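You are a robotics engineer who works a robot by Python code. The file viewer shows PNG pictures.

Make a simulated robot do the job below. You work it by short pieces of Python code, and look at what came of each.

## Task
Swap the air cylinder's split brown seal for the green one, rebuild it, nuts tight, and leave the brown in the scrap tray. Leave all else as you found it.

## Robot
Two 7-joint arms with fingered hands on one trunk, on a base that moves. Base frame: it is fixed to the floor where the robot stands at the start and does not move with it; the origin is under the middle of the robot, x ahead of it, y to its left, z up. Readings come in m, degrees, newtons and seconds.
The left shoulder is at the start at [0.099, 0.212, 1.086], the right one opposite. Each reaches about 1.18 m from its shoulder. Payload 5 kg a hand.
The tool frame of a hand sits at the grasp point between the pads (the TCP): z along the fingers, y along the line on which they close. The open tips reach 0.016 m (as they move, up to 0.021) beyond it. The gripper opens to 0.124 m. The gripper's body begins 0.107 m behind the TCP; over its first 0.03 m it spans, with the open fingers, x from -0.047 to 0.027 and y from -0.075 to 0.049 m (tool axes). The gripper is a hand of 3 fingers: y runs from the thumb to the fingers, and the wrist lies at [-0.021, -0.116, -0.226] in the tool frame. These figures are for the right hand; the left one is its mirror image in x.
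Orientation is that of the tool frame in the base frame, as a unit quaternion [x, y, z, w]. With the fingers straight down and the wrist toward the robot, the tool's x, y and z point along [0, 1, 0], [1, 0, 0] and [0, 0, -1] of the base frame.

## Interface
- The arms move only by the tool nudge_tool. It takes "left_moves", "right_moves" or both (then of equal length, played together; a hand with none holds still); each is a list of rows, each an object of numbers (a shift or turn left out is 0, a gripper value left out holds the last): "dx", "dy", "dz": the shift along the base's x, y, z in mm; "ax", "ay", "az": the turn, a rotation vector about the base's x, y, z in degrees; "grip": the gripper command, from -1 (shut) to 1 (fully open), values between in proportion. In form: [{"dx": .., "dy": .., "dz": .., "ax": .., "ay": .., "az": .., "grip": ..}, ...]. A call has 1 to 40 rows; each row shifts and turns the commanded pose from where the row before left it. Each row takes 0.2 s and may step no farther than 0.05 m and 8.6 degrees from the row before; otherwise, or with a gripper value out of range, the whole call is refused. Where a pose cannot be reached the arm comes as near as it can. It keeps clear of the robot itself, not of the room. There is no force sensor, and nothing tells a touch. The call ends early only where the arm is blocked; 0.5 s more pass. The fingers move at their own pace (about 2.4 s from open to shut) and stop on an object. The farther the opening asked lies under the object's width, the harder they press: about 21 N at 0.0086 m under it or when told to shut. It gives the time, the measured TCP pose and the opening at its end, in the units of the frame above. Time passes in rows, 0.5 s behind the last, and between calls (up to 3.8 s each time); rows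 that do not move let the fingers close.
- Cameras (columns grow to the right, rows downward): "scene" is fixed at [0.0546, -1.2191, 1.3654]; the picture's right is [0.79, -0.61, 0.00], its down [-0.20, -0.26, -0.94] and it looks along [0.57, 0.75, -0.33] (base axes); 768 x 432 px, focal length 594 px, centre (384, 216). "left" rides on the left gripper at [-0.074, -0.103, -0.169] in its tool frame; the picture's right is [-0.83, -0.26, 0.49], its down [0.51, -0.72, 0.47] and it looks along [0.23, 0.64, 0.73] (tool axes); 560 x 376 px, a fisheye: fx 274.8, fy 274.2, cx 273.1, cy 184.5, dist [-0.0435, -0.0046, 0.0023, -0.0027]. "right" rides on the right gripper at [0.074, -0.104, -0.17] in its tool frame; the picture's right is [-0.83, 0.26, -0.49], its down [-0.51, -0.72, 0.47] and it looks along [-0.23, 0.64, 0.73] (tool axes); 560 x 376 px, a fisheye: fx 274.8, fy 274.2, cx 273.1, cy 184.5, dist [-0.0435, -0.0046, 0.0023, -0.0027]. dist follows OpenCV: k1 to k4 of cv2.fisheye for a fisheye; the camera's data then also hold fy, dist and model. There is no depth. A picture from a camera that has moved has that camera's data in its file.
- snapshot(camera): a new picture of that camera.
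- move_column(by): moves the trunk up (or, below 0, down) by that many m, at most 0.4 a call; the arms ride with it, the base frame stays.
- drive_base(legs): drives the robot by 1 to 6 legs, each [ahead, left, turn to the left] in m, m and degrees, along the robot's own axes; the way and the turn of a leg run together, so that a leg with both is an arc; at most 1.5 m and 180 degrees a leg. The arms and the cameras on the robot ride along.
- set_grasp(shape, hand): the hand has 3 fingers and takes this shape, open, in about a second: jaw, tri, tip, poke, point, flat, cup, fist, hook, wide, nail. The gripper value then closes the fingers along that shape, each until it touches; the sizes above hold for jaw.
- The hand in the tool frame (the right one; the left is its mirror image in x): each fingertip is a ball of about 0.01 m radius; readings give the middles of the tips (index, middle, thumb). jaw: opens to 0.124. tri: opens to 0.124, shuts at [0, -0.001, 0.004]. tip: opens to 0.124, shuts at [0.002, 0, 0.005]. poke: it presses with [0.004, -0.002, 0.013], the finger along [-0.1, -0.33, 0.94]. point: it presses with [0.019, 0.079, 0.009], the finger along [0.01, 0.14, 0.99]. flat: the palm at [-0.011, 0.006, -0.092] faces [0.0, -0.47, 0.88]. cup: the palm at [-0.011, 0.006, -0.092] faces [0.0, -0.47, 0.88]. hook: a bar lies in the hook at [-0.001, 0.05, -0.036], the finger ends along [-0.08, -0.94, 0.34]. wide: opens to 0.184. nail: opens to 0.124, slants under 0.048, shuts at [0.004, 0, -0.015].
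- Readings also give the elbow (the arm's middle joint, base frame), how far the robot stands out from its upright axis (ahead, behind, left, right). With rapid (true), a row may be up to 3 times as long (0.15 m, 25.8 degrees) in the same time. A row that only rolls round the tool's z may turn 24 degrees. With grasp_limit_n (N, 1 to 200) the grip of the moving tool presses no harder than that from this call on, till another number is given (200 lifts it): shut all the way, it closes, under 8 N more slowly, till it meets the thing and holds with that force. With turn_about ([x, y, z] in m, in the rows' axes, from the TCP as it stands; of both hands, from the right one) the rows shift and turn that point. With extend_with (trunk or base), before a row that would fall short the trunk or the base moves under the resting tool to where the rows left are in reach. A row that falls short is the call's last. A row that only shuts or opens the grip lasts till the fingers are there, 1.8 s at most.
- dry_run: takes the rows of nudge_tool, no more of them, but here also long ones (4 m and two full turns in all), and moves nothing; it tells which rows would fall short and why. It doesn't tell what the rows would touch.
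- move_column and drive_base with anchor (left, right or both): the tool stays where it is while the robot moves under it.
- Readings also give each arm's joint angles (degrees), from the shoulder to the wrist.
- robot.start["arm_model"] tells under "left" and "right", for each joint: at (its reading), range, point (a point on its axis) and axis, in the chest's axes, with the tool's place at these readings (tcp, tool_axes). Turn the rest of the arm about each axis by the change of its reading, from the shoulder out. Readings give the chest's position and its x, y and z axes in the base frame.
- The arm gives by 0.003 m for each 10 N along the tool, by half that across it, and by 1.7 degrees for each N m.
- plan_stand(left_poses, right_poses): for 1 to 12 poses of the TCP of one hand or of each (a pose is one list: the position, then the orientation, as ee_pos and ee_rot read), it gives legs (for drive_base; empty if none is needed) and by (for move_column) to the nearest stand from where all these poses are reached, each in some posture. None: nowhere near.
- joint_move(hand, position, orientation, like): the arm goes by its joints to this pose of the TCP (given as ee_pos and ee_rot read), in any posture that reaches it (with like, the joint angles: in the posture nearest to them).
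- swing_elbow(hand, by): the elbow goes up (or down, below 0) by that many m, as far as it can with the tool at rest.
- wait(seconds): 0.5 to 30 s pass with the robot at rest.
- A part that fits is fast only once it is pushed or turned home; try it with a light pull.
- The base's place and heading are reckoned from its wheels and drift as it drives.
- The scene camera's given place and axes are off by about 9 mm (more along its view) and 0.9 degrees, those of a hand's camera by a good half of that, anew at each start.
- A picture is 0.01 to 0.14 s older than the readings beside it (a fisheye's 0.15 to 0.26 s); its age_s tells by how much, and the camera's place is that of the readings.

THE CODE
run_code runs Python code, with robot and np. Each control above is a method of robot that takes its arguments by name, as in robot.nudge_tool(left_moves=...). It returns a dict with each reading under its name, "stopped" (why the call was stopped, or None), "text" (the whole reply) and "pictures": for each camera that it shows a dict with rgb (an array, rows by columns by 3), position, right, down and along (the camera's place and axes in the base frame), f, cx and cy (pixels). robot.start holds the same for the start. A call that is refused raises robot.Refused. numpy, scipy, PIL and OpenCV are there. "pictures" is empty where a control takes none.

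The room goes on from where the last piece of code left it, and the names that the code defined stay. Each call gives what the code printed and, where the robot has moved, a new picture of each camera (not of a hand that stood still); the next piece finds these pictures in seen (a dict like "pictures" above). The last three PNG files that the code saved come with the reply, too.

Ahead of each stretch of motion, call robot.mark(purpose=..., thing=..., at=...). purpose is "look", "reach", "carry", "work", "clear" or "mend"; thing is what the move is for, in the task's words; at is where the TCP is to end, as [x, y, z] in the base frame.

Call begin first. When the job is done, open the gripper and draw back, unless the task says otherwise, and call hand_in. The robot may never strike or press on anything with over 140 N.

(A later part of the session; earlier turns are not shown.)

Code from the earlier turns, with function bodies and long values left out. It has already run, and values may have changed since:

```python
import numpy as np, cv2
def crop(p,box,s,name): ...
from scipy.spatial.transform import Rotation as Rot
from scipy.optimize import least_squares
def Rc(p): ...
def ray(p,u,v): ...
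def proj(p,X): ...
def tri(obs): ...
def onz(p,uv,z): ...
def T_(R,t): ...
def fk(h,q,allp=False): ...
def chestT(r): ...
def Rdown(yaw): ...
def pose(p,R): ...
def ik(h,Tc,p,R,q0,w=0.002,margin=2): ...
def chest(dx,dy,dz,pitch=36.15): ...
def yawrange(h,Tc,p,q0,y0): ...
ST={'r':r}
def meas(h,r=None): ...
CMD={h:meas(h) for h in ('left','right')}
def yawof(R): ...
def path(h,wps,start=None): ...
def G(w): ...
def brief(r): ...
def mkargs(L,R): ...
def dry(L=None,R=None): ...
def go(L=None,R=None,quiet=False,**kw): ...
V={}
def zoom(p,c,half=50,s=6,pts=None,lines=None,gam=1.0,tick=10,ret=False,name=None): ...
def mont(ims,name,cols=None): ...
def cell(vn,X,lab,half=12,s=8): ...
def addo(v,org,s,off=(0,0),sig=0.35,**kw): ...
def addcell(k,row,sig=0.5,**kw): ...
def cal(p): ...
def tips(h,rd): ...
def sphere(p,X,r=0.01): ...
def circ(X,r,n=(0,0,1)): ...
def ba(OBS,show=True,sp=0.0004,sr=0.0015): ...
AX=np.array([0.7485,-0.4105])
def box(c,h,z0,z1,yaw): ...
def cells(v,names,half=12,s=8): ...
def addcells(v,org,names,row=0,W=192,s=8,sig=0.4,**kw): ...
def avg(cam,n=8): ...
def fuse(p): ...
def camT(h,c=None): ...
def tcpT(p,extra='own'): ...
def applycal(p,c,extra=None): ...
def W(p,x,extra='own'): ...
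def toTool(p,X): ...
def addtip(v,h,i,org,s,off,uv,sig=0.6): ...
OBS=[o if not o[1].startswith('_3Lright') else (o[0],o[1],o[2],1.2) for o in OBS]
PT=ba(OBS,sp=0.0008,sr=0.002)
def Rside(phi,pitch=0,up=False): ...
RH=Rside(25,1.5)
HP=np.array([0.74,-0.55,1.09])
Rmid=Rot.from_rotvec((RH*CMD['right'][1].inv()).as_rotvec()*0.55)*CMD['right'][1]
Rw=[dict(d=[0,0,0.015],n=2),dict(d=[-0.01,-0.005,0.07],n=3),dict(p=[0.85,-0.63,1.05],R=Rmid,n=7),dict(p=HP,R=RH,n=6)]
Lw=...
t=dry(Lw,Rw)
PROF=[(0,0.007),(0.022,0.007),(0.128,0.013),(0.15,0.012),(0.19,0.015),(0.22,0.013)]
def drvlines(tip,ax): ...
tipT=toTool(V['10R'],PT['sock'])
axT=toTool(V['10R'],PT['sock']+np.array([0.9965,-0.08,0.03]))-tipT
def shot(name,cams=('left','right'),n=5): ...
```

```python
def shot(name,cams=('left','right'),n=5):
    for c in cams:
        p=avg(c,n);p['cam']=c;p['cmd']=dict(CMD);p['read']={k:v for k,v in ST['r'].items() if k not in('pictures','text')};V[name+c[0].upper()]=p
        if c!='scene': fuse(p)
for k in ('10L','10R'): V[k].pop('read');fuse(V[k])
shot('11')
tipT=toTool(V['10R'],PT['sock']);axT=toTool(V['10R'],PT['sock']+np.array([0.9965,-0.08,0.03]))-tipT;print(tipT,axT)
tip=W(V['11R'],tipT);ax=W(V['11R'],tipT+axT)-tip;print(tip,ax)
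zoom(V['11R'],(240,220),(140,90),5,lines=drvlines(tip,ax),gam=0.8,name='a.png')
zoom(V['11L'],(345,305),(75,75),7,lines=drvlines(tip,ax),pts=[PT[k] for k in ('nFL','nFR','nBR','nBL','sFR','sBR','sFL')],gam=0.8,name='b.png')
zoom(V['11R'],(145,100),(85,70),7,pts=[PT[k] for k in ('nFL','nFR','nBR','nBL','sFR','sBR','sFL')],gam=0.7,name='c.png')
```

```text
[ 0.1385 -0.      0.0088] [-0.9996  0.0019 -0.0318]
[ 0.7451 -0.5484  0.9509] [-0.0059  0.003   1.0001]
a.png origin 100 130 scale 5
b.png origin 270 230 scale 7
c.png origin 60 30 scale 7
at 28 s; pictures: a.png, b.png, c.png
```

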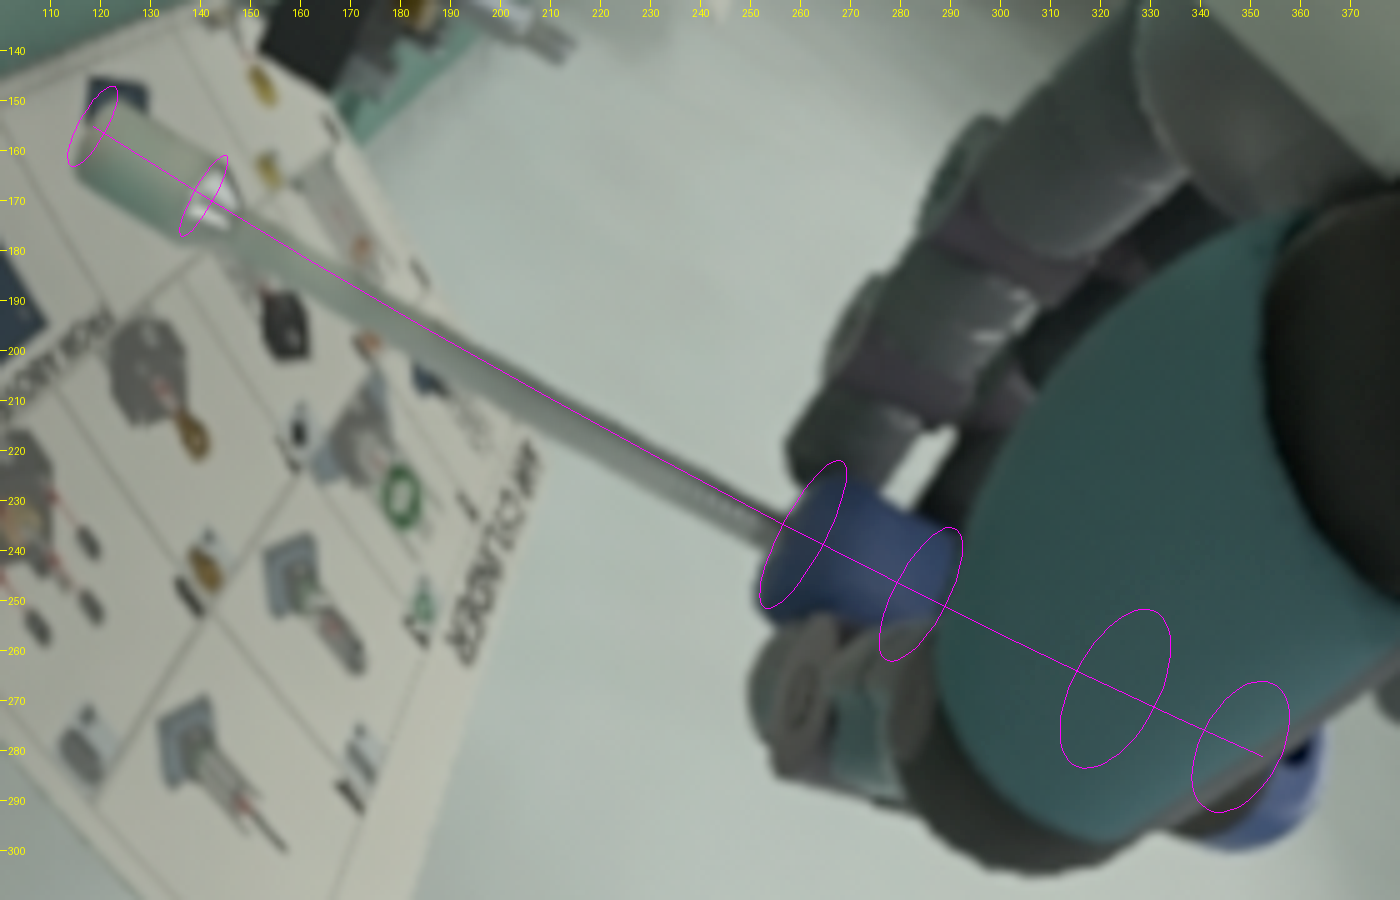

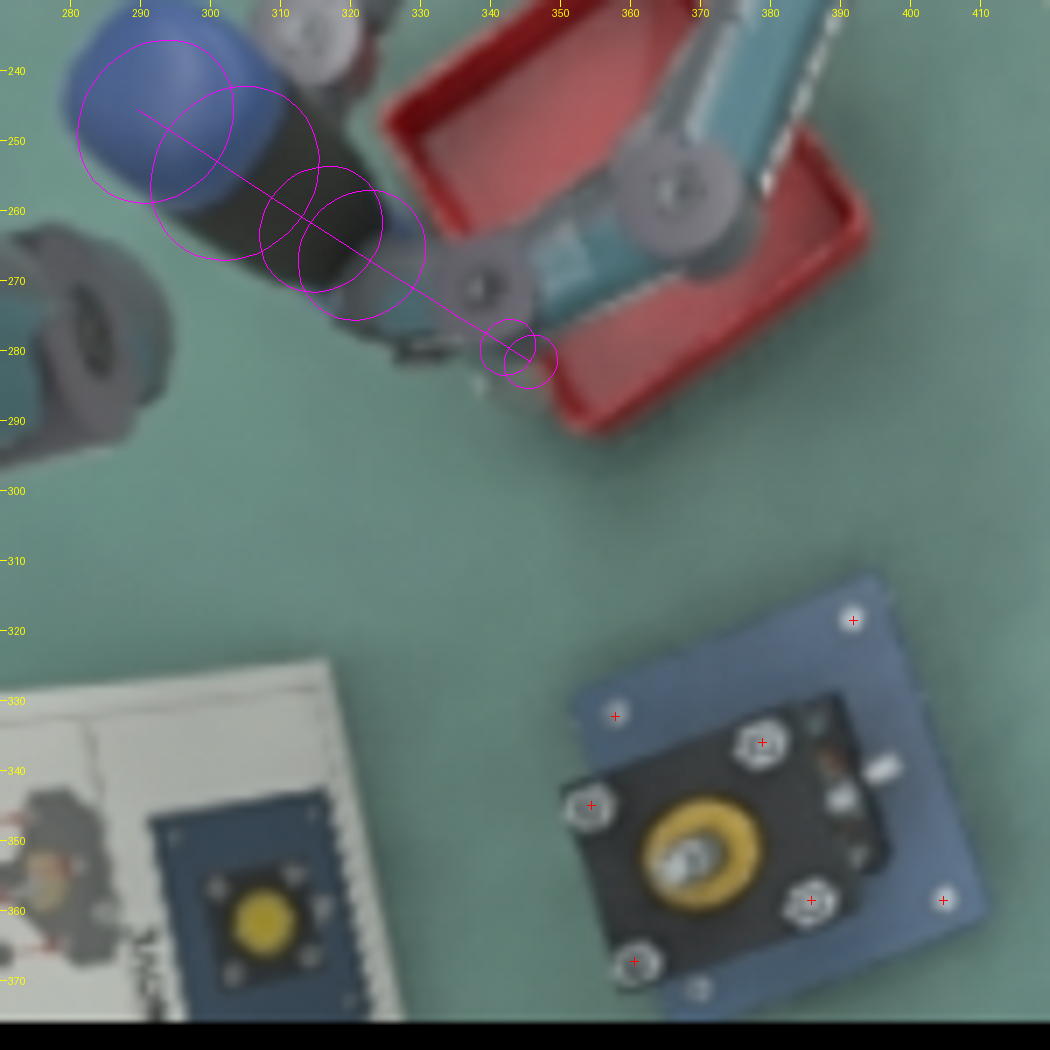

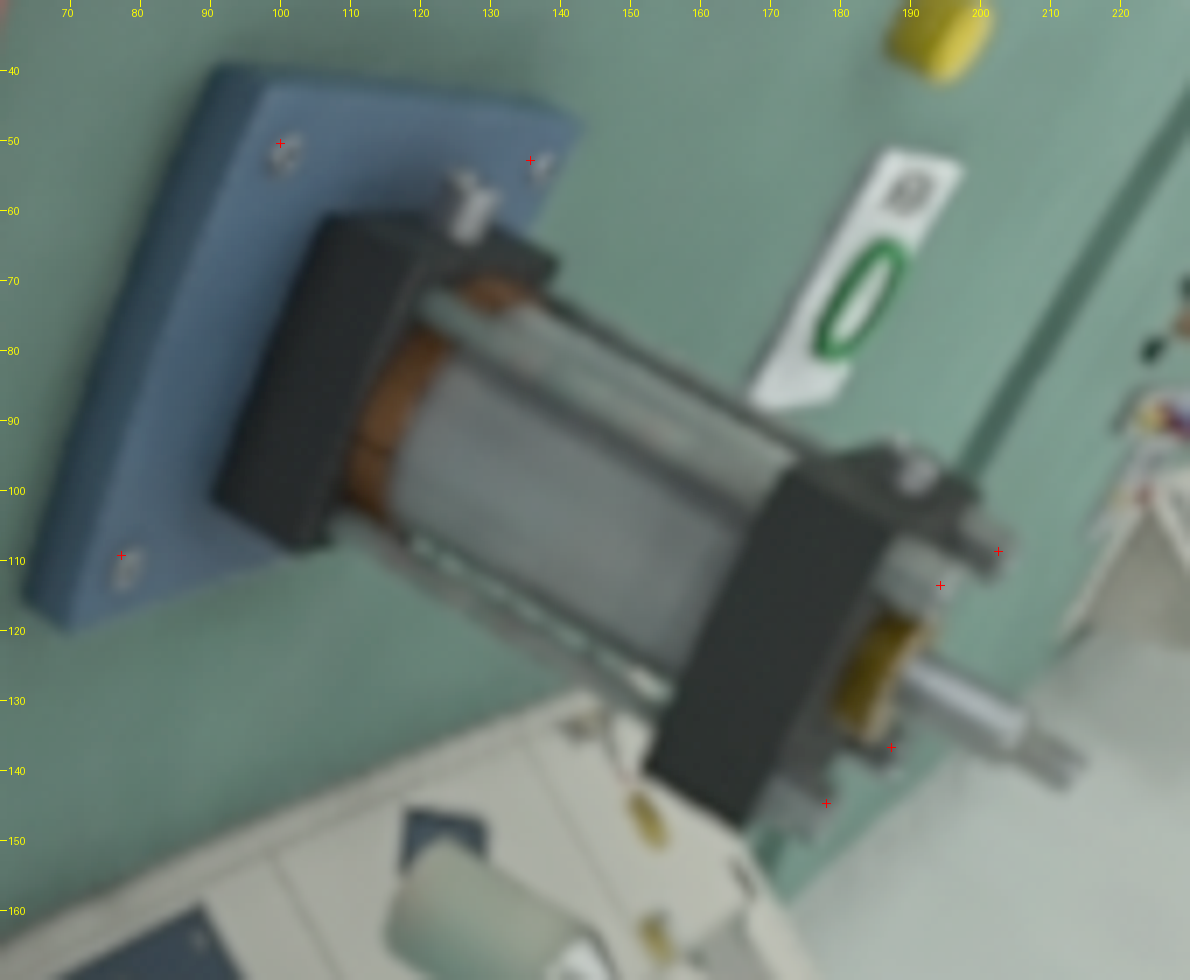

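```python
addo('11L',(270,230),7,sig=0.3,nBR=(589,807),nFR=(761,743),nFL=(810,902),nBL=(637,963),sBR=(615,712),sFR=(852,618),sFL=(945,899),cFR=(327,657))
addo('11R',(60,30),7,sig=0.35,sFR=(286,154),sBR=(126,568),sFL=(539,166),pFR=(888,147),pFL=(966,164),pBR=(749,402))
addo('11R',(60,30),7,sig=0.6,nFR=(935,593),nBR=(818,812),nFL=(1002,553))
addo('1S',(370,190),8,sFL=(131,772),sFR=(362,926),sBR=(618,844),nFL=(254,277),nFR=(362,328),nBR=(509,293),cap=(386,120),cFL=(160,348))
addo('1S',(360,110),4,sig=0.5,cFR=(555,762),cTR=(835,198),cTL=(330,60))
addo('1S',(520,260),9,sig=0.5,sock=(158,492),col=(572,330),hole=(862,155))
addo('1S',(0,0),1,sig=0.7,green=(332.5,241))
PT=ba(OBS,sp=0.0008,sr=0.002)
shot('11',cams=('scene',))
zoom(V['11S'],(473,150),(25,30),14,lines=drvlines(tip,ax),gam=0.8,name='a.png')
```

```text
left [  0.3868   2.195  -13.7063] [0.216  0.0546 0.2199] sd [0.6 0.5 0.8]
right [ 2.8537 -0.3579 -0.1469] [ 0.2138  0.3186 -0.1116] sd [0.5 0.5 0.8]
base [-0.0011 -0.002   0.002 ]
0L rms 0.19 max cap 0.68 E [1.02 0.12 0.78] [-0.02 -0.05  0.01]
0R rms 0.3 max sock 0.97 E [-0.26  0.58  0.76] [ 0.04 -0.04  0.06]
11L rms 0.16 max sBR 0.35 E [-0.04 -0.35 -0.25] [ 0.07 -0.02  0.  ]
11R rms 0.54 max pBR 1.48 E [-1.29 -0.04 -0.37] [-0.16  0.07 -0.16]
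1L rms 0.28 max sock 0.79 E [-0.87  0.07 -2.77] [ 0.    0.09 -0.09]
1R rms 0.25 max sock 0.52 E [ 0.18 -0.78  0.13] [-0.2  -0.11  0.01]
1S rms 0.29 max cFR 0.66 E [-0.  0. -0.] [ 0. -0.  0.]
2L rms 0.27 max _2Lleft0 0.68 E [ 0.62 -0.51 -0.25] [-0.   -0.03 -0.01]
2R rms 0.29 max _2Rright1 0.64 E [ 0.5  -0.27 -0.07] [-0.04 -0.06 -0.15]
3L rms 0.6 max _3Lright0 2.0 E [2.13 0.27 0.72] [-0.   -0.05  0.02]
3R rms 0.4 max _3Rright1 1.17 E [ 0.37 -0.85  0.28] [-0.06  0.09 -0.03]
7L rms 0.2 max hole 0.6 E [-0.66 -0.27  0.22] [-0.05 -0.03  0.06]
8L rms 0.2 max sFL 0.35 E [-1.52  0.31  0.62] [-0.01 -0.01 -0.01]
8R rms 0.3 max pBR 0.63 E [ 0.48  1.45 -0.09] [ 0.11 -0.03 -0.02]
9L rms 1.49 max _9Lleft0 2.08 E [-0.  0.  0.] [0. 0. 0.]
9R rms 1.42 max _9Rright0 1.89 E [-0. -0. -0.] [ 0. -0. -0.]
cFL [ 0.9254 -0.1001  0.8212] [1.2 1.1 1.4]
cFR [ 0.8655 -0.5191  0.8242] [0.7 0.6 0.9]
cTL [ 1.0746 -0.1214  1.0841] [2.  1.1 1.3]
cTR [ 1.0156 -0.5392  1.085 ] [0.8 0.7 0.7]
cap [ 0.7495 -0.4106  1.0107] [0.6 0.5 0.7]
col [ 0.9994 -0.6179  0.8307] [1.  0.8 1.3]
green [ 0.7744 -0.0708  0.8272] [1.  0.9 1.3]
hole [ 1.0869 -0.6284  0.851 ] [1.5 1.  1.4]
nBL [ 0.7719 -0.3914  0.9711] [0.7 0.6 1. ]
nBR [ 0.7688 -0.4334  0.971 ] [0.6 0.5 0.7]
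nFL [ 0.73   -0.3885  0.9708] [0.6 0.5 0.6]
nFR [ 0.7269 -0.4303  0.9712] [0.5 0.5 0.6]
pBL [ 0.8227 -0.0281  0.8245] [1.2 1.  1.5]
pBR [ 0.8163 -0.1203  0.8233] [0.9 0.8 1.1]
pFL [ 0.7213 -0.0213  0.8232] [1.  1.  1.2]
pFR [ 0.7158 -0.1128  0.8213] [0.9 0.8 1.1]
sBL [ 0.7911 -0.3656  0.8347] [1.1 1.  1.4]
sBR [ 0.7837 -0.4619  0.8353] [0.6 0.5 0.8]
sFL [ 0.7148 -0.3601  0.8342] [0.6 0.6 0.7]
sFR [ 0.7076 -0.4561  0.8353] [0.6 0.5 0.7]
sock [ 0.8727 -0.6087  0.8287] [0.7 0.7 0.9]
a.png origin 448 120 scale 14
at 28 s; pictures: a.png
```

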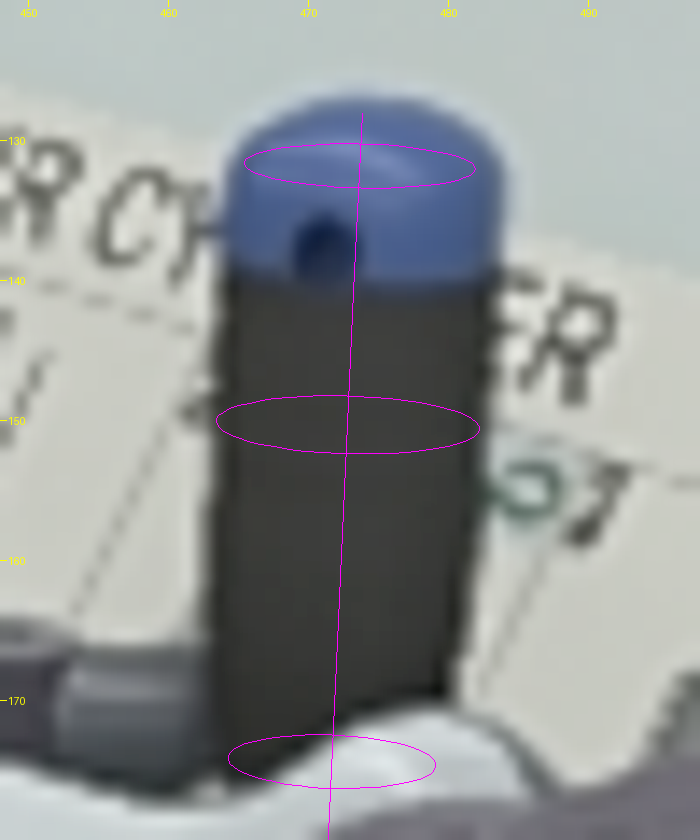

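```python
def px(org,s,uv,off=(0,0)): return (np.array(uv,float)-off)/s+org
def fitaxis(obs,tip0,ax0,prior=None):
    """obs: (view,uv,s or None,sig)"""
    def un(x):
        a=np.array(ax0)+[x[3],x[4],0];return np.array(tip0)+x[:3],a/np.linalg.norm(a)
    def f(x):
        t,a=un(x);res=[]
        for v,uv,s,sg in obs:
            q=cal(V[v])
            if s is not None: res+=list((proj(q,t+a*s)-uv)/sg)
            else:
                o,d=ray(q,*uv);n=np.cross(t-o,a);n/=np.linalg.norm(n);res.append(n@d*q['f']/sg)
        res+=list(x/[0.02,0.02,0.02,0.2,0.2])
        if prior: res+=list(prior(t,a))
        return np.array(res)
    s=least_squares(f,np.zeros(5),x_scale=0.001);print('res',np.round(s.fun,1),'sd',np.round(np.sqrt(np.diag(np.linalg.inv(s.jac.T@s.jac)))*1000,1))
    return un(s.x)
ob=[('11R',px((100,130),5,(97,138)),0,0.6)]+[('11R',px((100,130),5,u_),None,0.5) for u_ in [(245,228),(500,385),(750,524)]]
ob+=[('11S',px((448,120),14,u_),None,0.4) for u_ in [(363,200),(335,600)]]+[('11L',px((270,230),7,(513,375)),0,0.8)]+[('11L',px((270,230),7,u_),None,0.8) for u_ in [(235,153),(320,222)]]
tip,ax=fitaxis(ob,tip,ax);print(tip,ax,tip+ax*0.2,toTool(V['11R'],tip+ax*0.14))
PROF=[(0,0.007),(0.022,0.007),(0.128,0.013),(0.15,0.013),(0.19,0.016),(0.22,0.015)]
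mont([zoom(V['11L'],(315,260),(45,40),8,lines=drvlines(tip,ax),gam=0.8),zoom(V['11S'],(473,150),(25,30),11,lines=drvlines(tip,ax),gam=0.8)],'a.png')
```

```text
res [-0.1  0.6 -1.6  0.9  1.9 -0.5 -1.7  2.2  0.3  0.6  0.   0.1  0.2  0.
 -0.1 -0.1] sd [0.8 1.1 0.7 5.6 7.1]
[ 0.748 -0.545  0.951] [-0.0278 -0.0269  0.9993] [ 0.7424 -0.5503  1.1508] [-0.0018 -0.0009  0.005 ]
at 28 s; pictures: a.png
```

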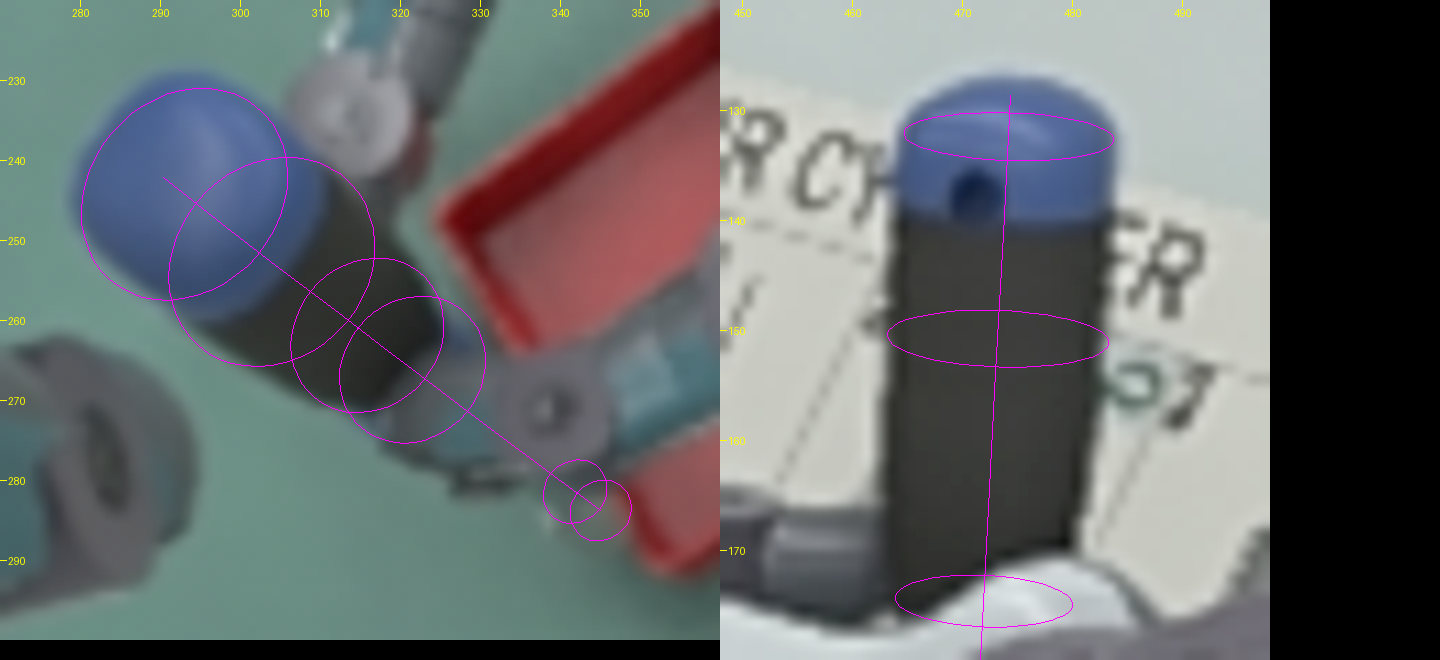

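```python
for h in ('left','right'):
    p=V['11'+h[0].upper()];T=tcpT(p);print(h,(T[:3,3]-p['cmd'][h][0])*1000,np.degrees((Rot.from_matrix(T[:3,:3])*p['cmd'][h][1].inv()).as_rotvec()))
offL=tcpT(V['11L'])[:3,3]-CMD['left'][0]
rv=np.cross(ax,[0,0,1]);Rfix=Rot.from_rotvec(rv);pr=tcpT(V['11R'])[:3,3]
hp=pr+Rfix.apply(tip+ax*0.199-pr);print(hp)
tipT_R=toTool(V['11R'],tip);axT_R=toTool(V['11R'],tip+ax)-tipT_R
Rl=Rdown(-90);lt=hp-Rl.apply([0.004,0,0])-offL;print(lt)
Lw=[dict(p=lt+[0,0,0.05],n=3),dict(p=lt,n=4)];Rw=[dict(rv=np.degrees(rv),n=2)]
t=dry(Lw,Rw)
if 'short' not in t:
    robot.mark(purpose="reach",thing="nut driver",at=list(lt))
    go(Lw,Rw); shot('12',('left','right','scene'))
    tip=W(V['12R'],tipT_R);ax=W(V['12R'],tipT_R+axT_R)-tip;print(tip,ax,toTool(V['12L'],tip+ax*0.199))
    mont([zoom(V['12L'],(290,250),(60,60),7,lines=drvlines(tip,ax),gam=0.8),zoom(V['12S'],(473,140),(40,40),10,lines=drvlines(tip,ax),gam=0.8)],'a.png')
```

```text
left [-1.6207 -2.6063  0.3048] [ 0.172   0.029  -0.0452]
right [-0.8427 -0.0838 -0.7879] [-0.3745  0.071  -0.0673]
[ 0.7441 -0.5487  1.1497]
[ 0.7418 -0.5461  1.1494]
7 rows: every row is in reach
left fingertips at the last pose, as now bent (base frame): [[0.733, -0.583, 1.144], [0.757, -0.583, 1.144], [0.741, -0.513, 1.145]]
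right fingertips at the last pose, as now bent (base frame): [[0.737, -0.531, 1.079], [0.737, -0.53, 1.104], [0.752, -0.568, 1.089]]
t 29.8 stopped: None chest [0.1742, -0.3728, 1.3361]
left [ 0.7403 -0.5474  1.1486] err mm [-1.5 -1.3 -0.8] deg [ 0.   -0.   -0.11] w 0.0485 q [90.2, 18.9, -64.0, 102.7, 85.3, -76.6, -11.5]
right [ 0.7415 -0.5513  1.0895] err mm [ 1.5 -1.3 -0.5] deg [-0.25  0.16  0.1 ] w 0.0225 q [13.2, 38.5, 2.7, 127.2, 102.1, -48.5, -138.0]
[ 0.7461 -0.549   0.9514] [ 0.0025 -0.0036  1.    ] [ 0.0062  0.0023 -0.0019]
at 30 s; pictures: scene, left, a.png
```

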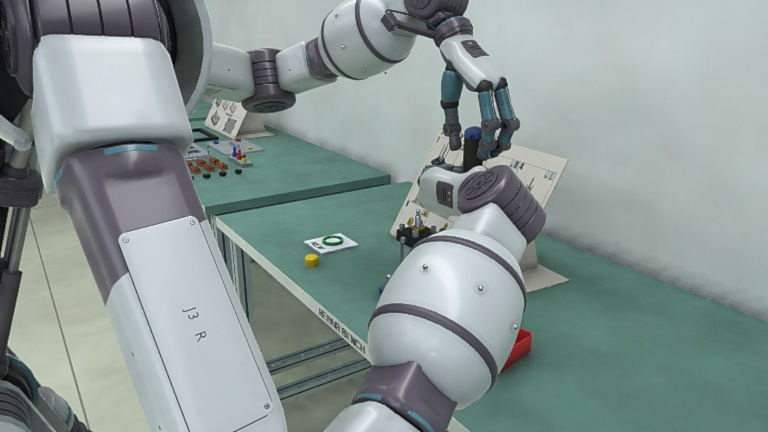

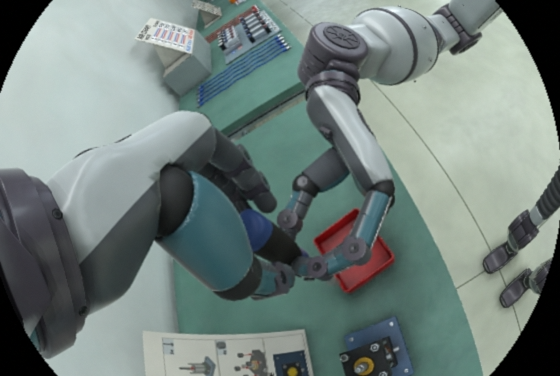

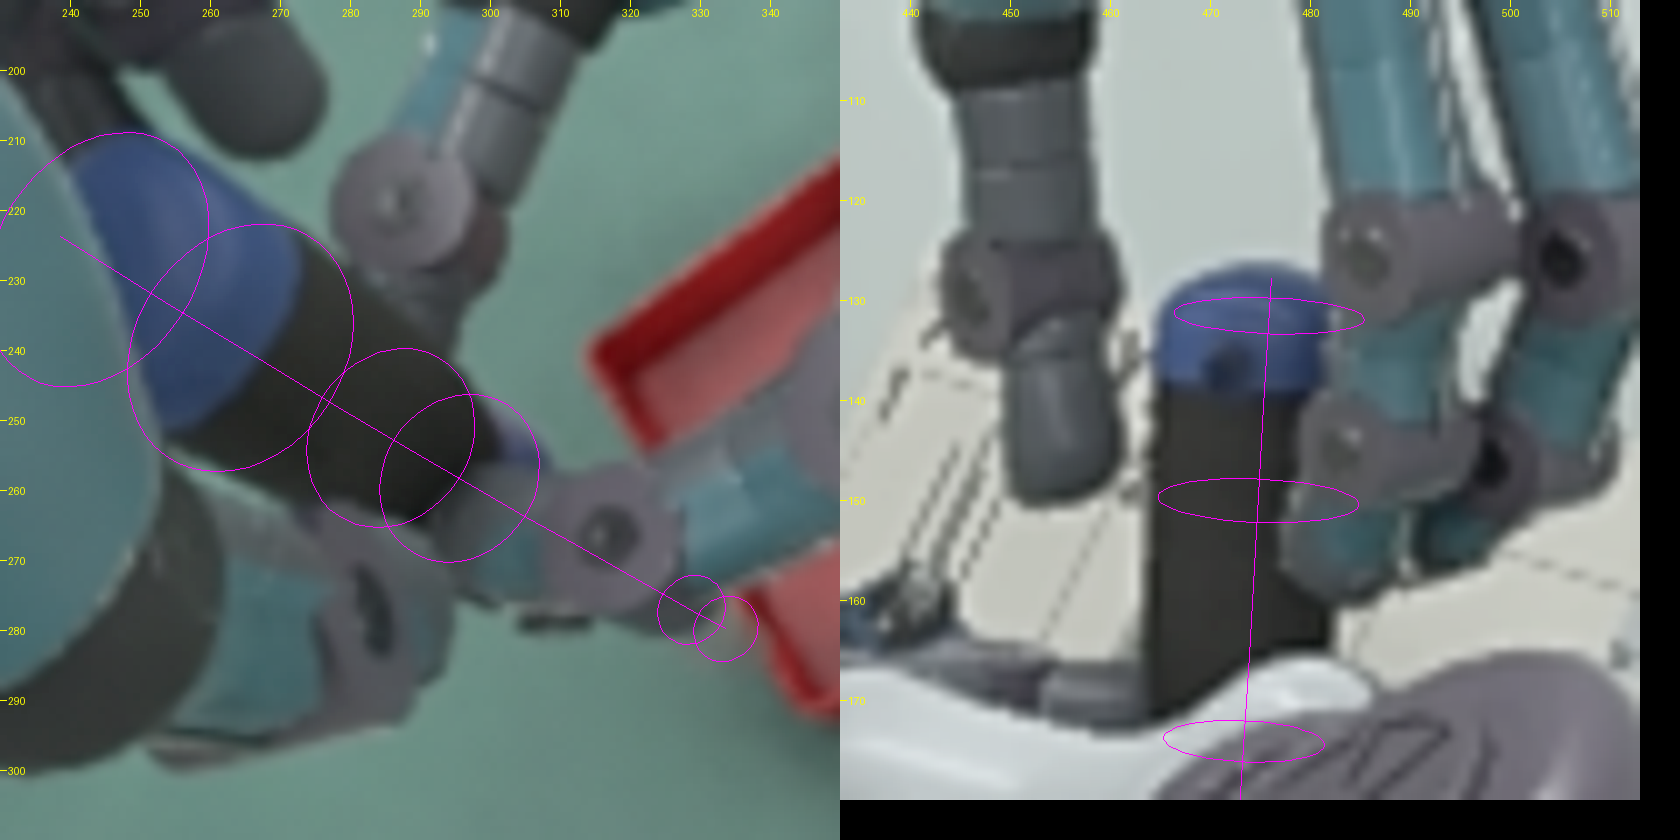

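```python
HAND={'L':(CMD['left'][0].copy(),CMD['left'][1]),'R':(CMD['right'][0].copy(),CMD['right'][1])}
robot.mark(purpose="reach",thing="nut driver",at=list(CMD['left'][0]))
go(L=[dict(n=1,g=-1),dict(n=1)]);print(ST['r']['left_fingertips'])
robot.mark(purpose="clear",thing="nut driver",at=[0.69,-0.575,1.09])
zb=CMD['right'][1].apply([0,0,1])
go(R=[dict(n=1,g=G(0.05)),dict(d=-0.055*zb,n=3)]);print(ST['r']['left_fingertips'])
shot('13',('left','right','scene'))
tip=W(V['12R'],tipT_R);
mont([zoom(V['13L'],(300,260),(60,60),7,lines=drvlines(tip,ax),gam=0.8),zoom(V['13R'],(tip+ax*0.05),(80,60),7,lines=drvlines(tip,ax),gam=0.8)],'a.png')
```

```text
t 31.5 stopped: None chest [0.1741, -0.3728, 1.3362]
left [ 0.74   -0.5476  1.1489] err mm [-1.8 -1.5 -0.5] deg [ 0.   -0.   -0.11] w 0.0229 q [90.2, 18.9, -64.0, 102.8, 85.3, -76.6, -11.5]
right [ 0.7416 -0.5511  1.0895] err mm [ 1.6 -1.1 -0.5] deg [-0.11  0.28  0.11] w 0.0224 q [13.3, 38.5, 2.6, 127.2, 102.0, -48.4, -138.0]
[[-0.0089, 0.0179, 0.0051], [0.016, 0.0216, 0.0045], [0.0002, -0.0245, 0.0025]]
t 33.9 stopped: None chest [0.1738, -0.3731, 1.3362]
left [ 0.7399 -0.5474  1.149 ] err mm [-1.9 -1.3 -0.4] deg [ 0.   -0.11 -0.11] w 0.022 q [90.1, 19.0, -64.0, 102.7, 85.3, -76.6, -11.6]
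right [ 0.691  -0.5756  1.0934] err mm [ 0.8 -2.4 -0. ] deg [-0.18  0.18  0.02] w 0.049 q [4.3, 39.2, 10.5, 131.9, 106.3, -49.7, -140.5]
[[-0.0094, 0.0172, 0.0051], [0.015, 0.022, 0.0045], [0.001, -0.023, 0.003]]
at 34 s; pictures: scene, right, left
```

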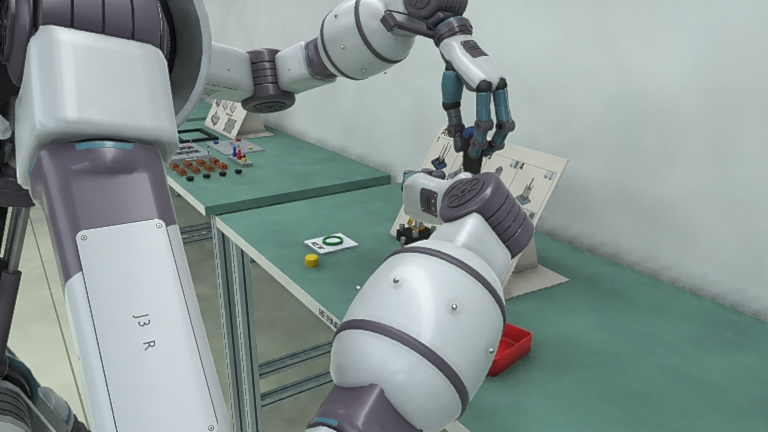

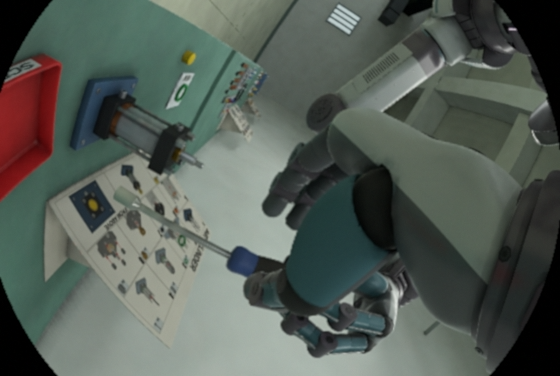

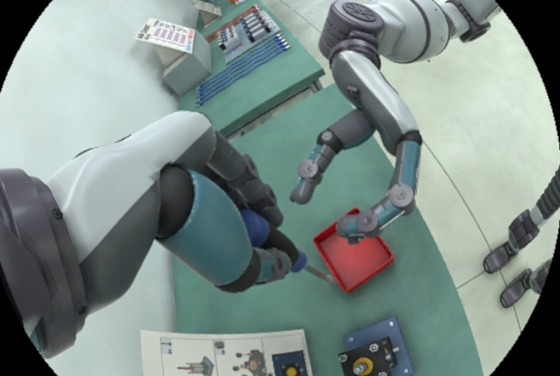

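```python
zoom(V['13L'],(305,260),(50,40),10,lines=drvlines(tip,ax)[:-1],gam=0.8,name='a1.png')
zoom(V['13R'],(tip+ax*0.07),(85,55),7,lines=drvlines(tip,ax)[:-1],gam=0.8,name='a2.png')
```

```text
a1.png origin 255 220 scale 10
a2.png origin 93 172 scale 7
at 34 s; pictures: a1.png, a2.png
```

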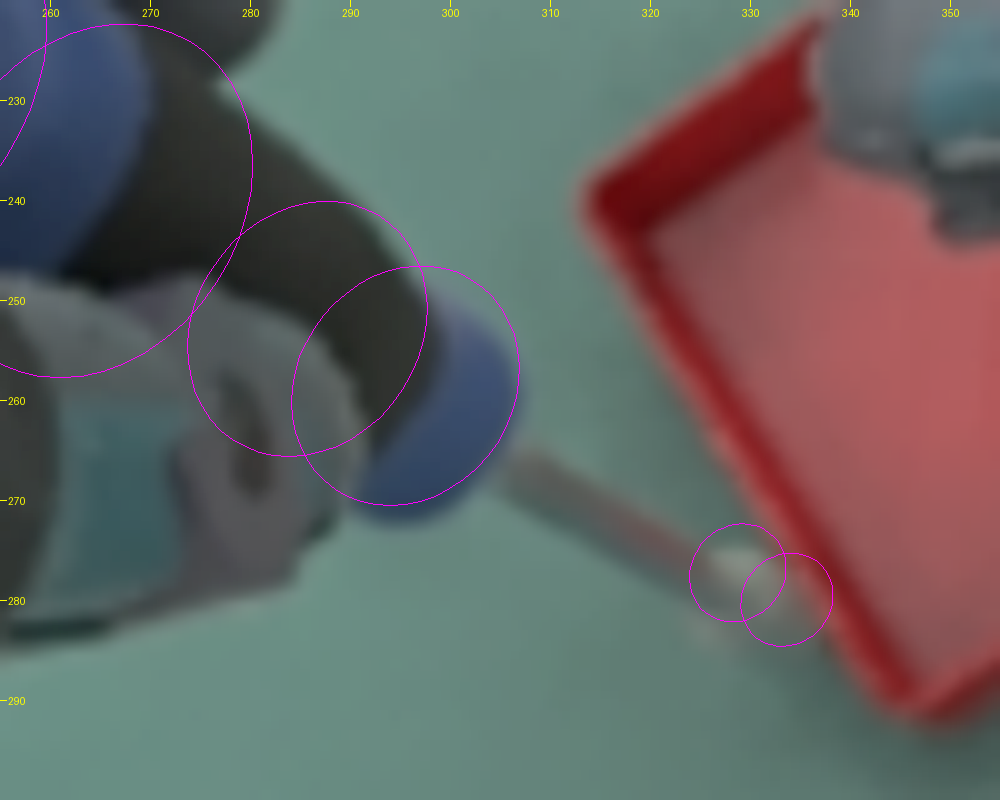

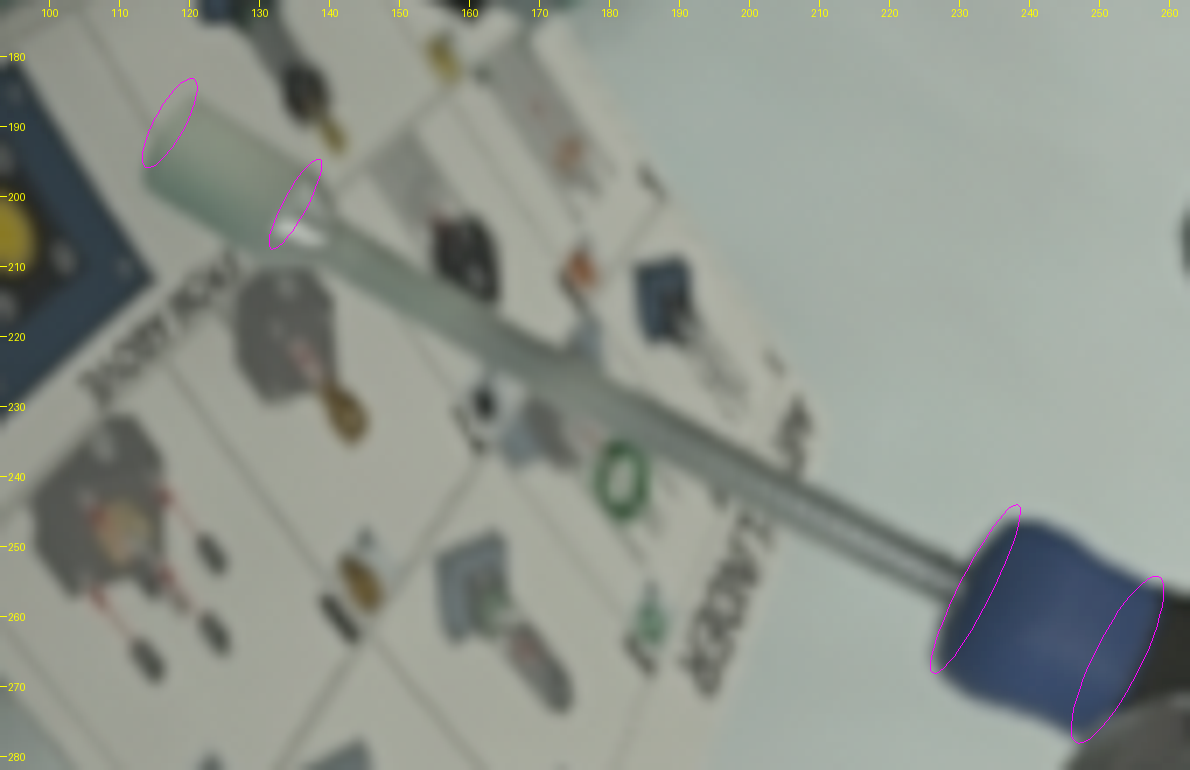

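```python
TIP=np.array([0.004,0.0,0.198])
NUT={k:PT['n'+k].copy() for k in ('FL','FR','BL','BR')}
Rl=Rdown(-200);lt=NUT['FR']+[0,0,0.014]-Rl.apply(TIP)-np.array([-0.0016,-0.002,0])
Lw=[dict(p=[0.75,-0.50,1.19],rv=[0,0,-50],n=7),dict(p=lt,rv=[0,0,-60],n=8)]
OBSR=(np.array([0.675,-0.49,1.097]),Rside(45))
Rw=[dict(n=7,g=G(0.02)),dict(p=OBSR[0],R=OBSR[1],n=6)]
t=dry(Lw+[dict(rv=[0,0,120]),dict(rv=[0,0,120])] if False else Lw,Rw)
if 'short' not in t:
    robot.mark(purpose="carry",thing="nut driver",at=list(lt))
    go(Lw,Rw); shot('14')
    print(ST['r']['text'])
    P_=[PT[k] for k in ('nFL','nFR','nBR','nBL','sFR','sBR','sFL','sBL')]
    tip=W(V['14L'],TIP);ax=-tcpT(V['14L'])[:3,2]
    zoom(V['14L'],tip,(50,50),10,lines=drvlines(tip,ax)[:3],pts=P_,gam=0.8,name='a1.png')
    zoom(V['14R'],np.r_[AX,0.95],(110,80),6,lines=drvlines(tip,ax)[:3],pts=P_,gam=0.8,name='a2.png')
```

```text
15 rows: every row is in reach
left fingertips at the last pose, as now bent (base frame): [[0.717, -0.412, 1.178], [0.704, -0.433, 1.178], [0.751, -0.434, 1.18]]
right fingertips at the last pose, as now bent (base frame): [[0.655, -0.462, 1.087], [0.655, -0.463, 1.112], [0.705, -0.513, 1.097]]
t 37.3 stopped: None chest [0.1743, -0.3721, 1.336]
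left [ 0.7299 -0.4256  1.184 ] err mm [ 0.1 -1.   0.8] deg [-0.09 -0.07  0.05] w 0.0201 q [113.5, 14.8, -89.0, 86.6, 127.3, -114.0, -120.2]
right [ 0.6777 -0.4919  1.0956] err mm [ 2.7 -1.9 -1.4] deg [ 0.04  0.11 -0.18] w 0.0192 q [15.4, 36.7, -0.2, 126.0, 116.7, -62.4, -149.7]
clock: 37.3
left_ee_pos: [0.7299, -0.4256, 1.184]
left_ee_rot: [-0.574, 0.819, -0.001, 0.0]
left_grip_width: 0.0201
left_shape: jaw
left_fingertips: [[-0.0094, 0.0172, 0.0051], [0.0155, 0.0223, 0.0052], [0.001, -0.023, 0.003]]
left_joint angles: [113.5, 14.8, -89.0, 86.6, 127.3, -114.0, -120.2]
left_elbow: [0.6616, -0.0784, 1.3837]
right_ee_pos: [0.6777, -0.4919, 1.0956]
right_ee_rot: [-0.269, 0.654, 0.27, 0.653]
right_grip_width: 0.0192
right_shape: jaw
right_fingertips: [[0.0095, 0.0201, 0.0048], [-0.0162, 0.0204, 0.0052], [-0.0001, -0.021, 0.0045]]
right_joint angles: [15.4, 36.7, -0.2, 126.0, 116.7, -62.4, -149.7]
right_elbow: [0.2144, -0.8684, 0.9427]
left joints allow a turn about the tool's z of: [50.0, -320.0]
right joints allow a turn about the tool's z of: [180.0, -70.0]
trunk travel left (down, up): [-0.515, 0.049]
robot x, y, heading: [0.1502, -0.3717, 0.1]
stands out: [0.753, 0.26, 0.372, 0.588]
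chest position: [0.1743, -0.3721, 1.336]
chest axes: [[0.9555, -0.0036, -0.295], [0.0037, 1.0, -0.0002], [0.295, -0.0009, 0.9555]]
a1.png origin 285 230 scale 10
a2.png origin 4 119 scale 6
at 37 s; pictures: scene, right, left, a1.png, a2.png
```

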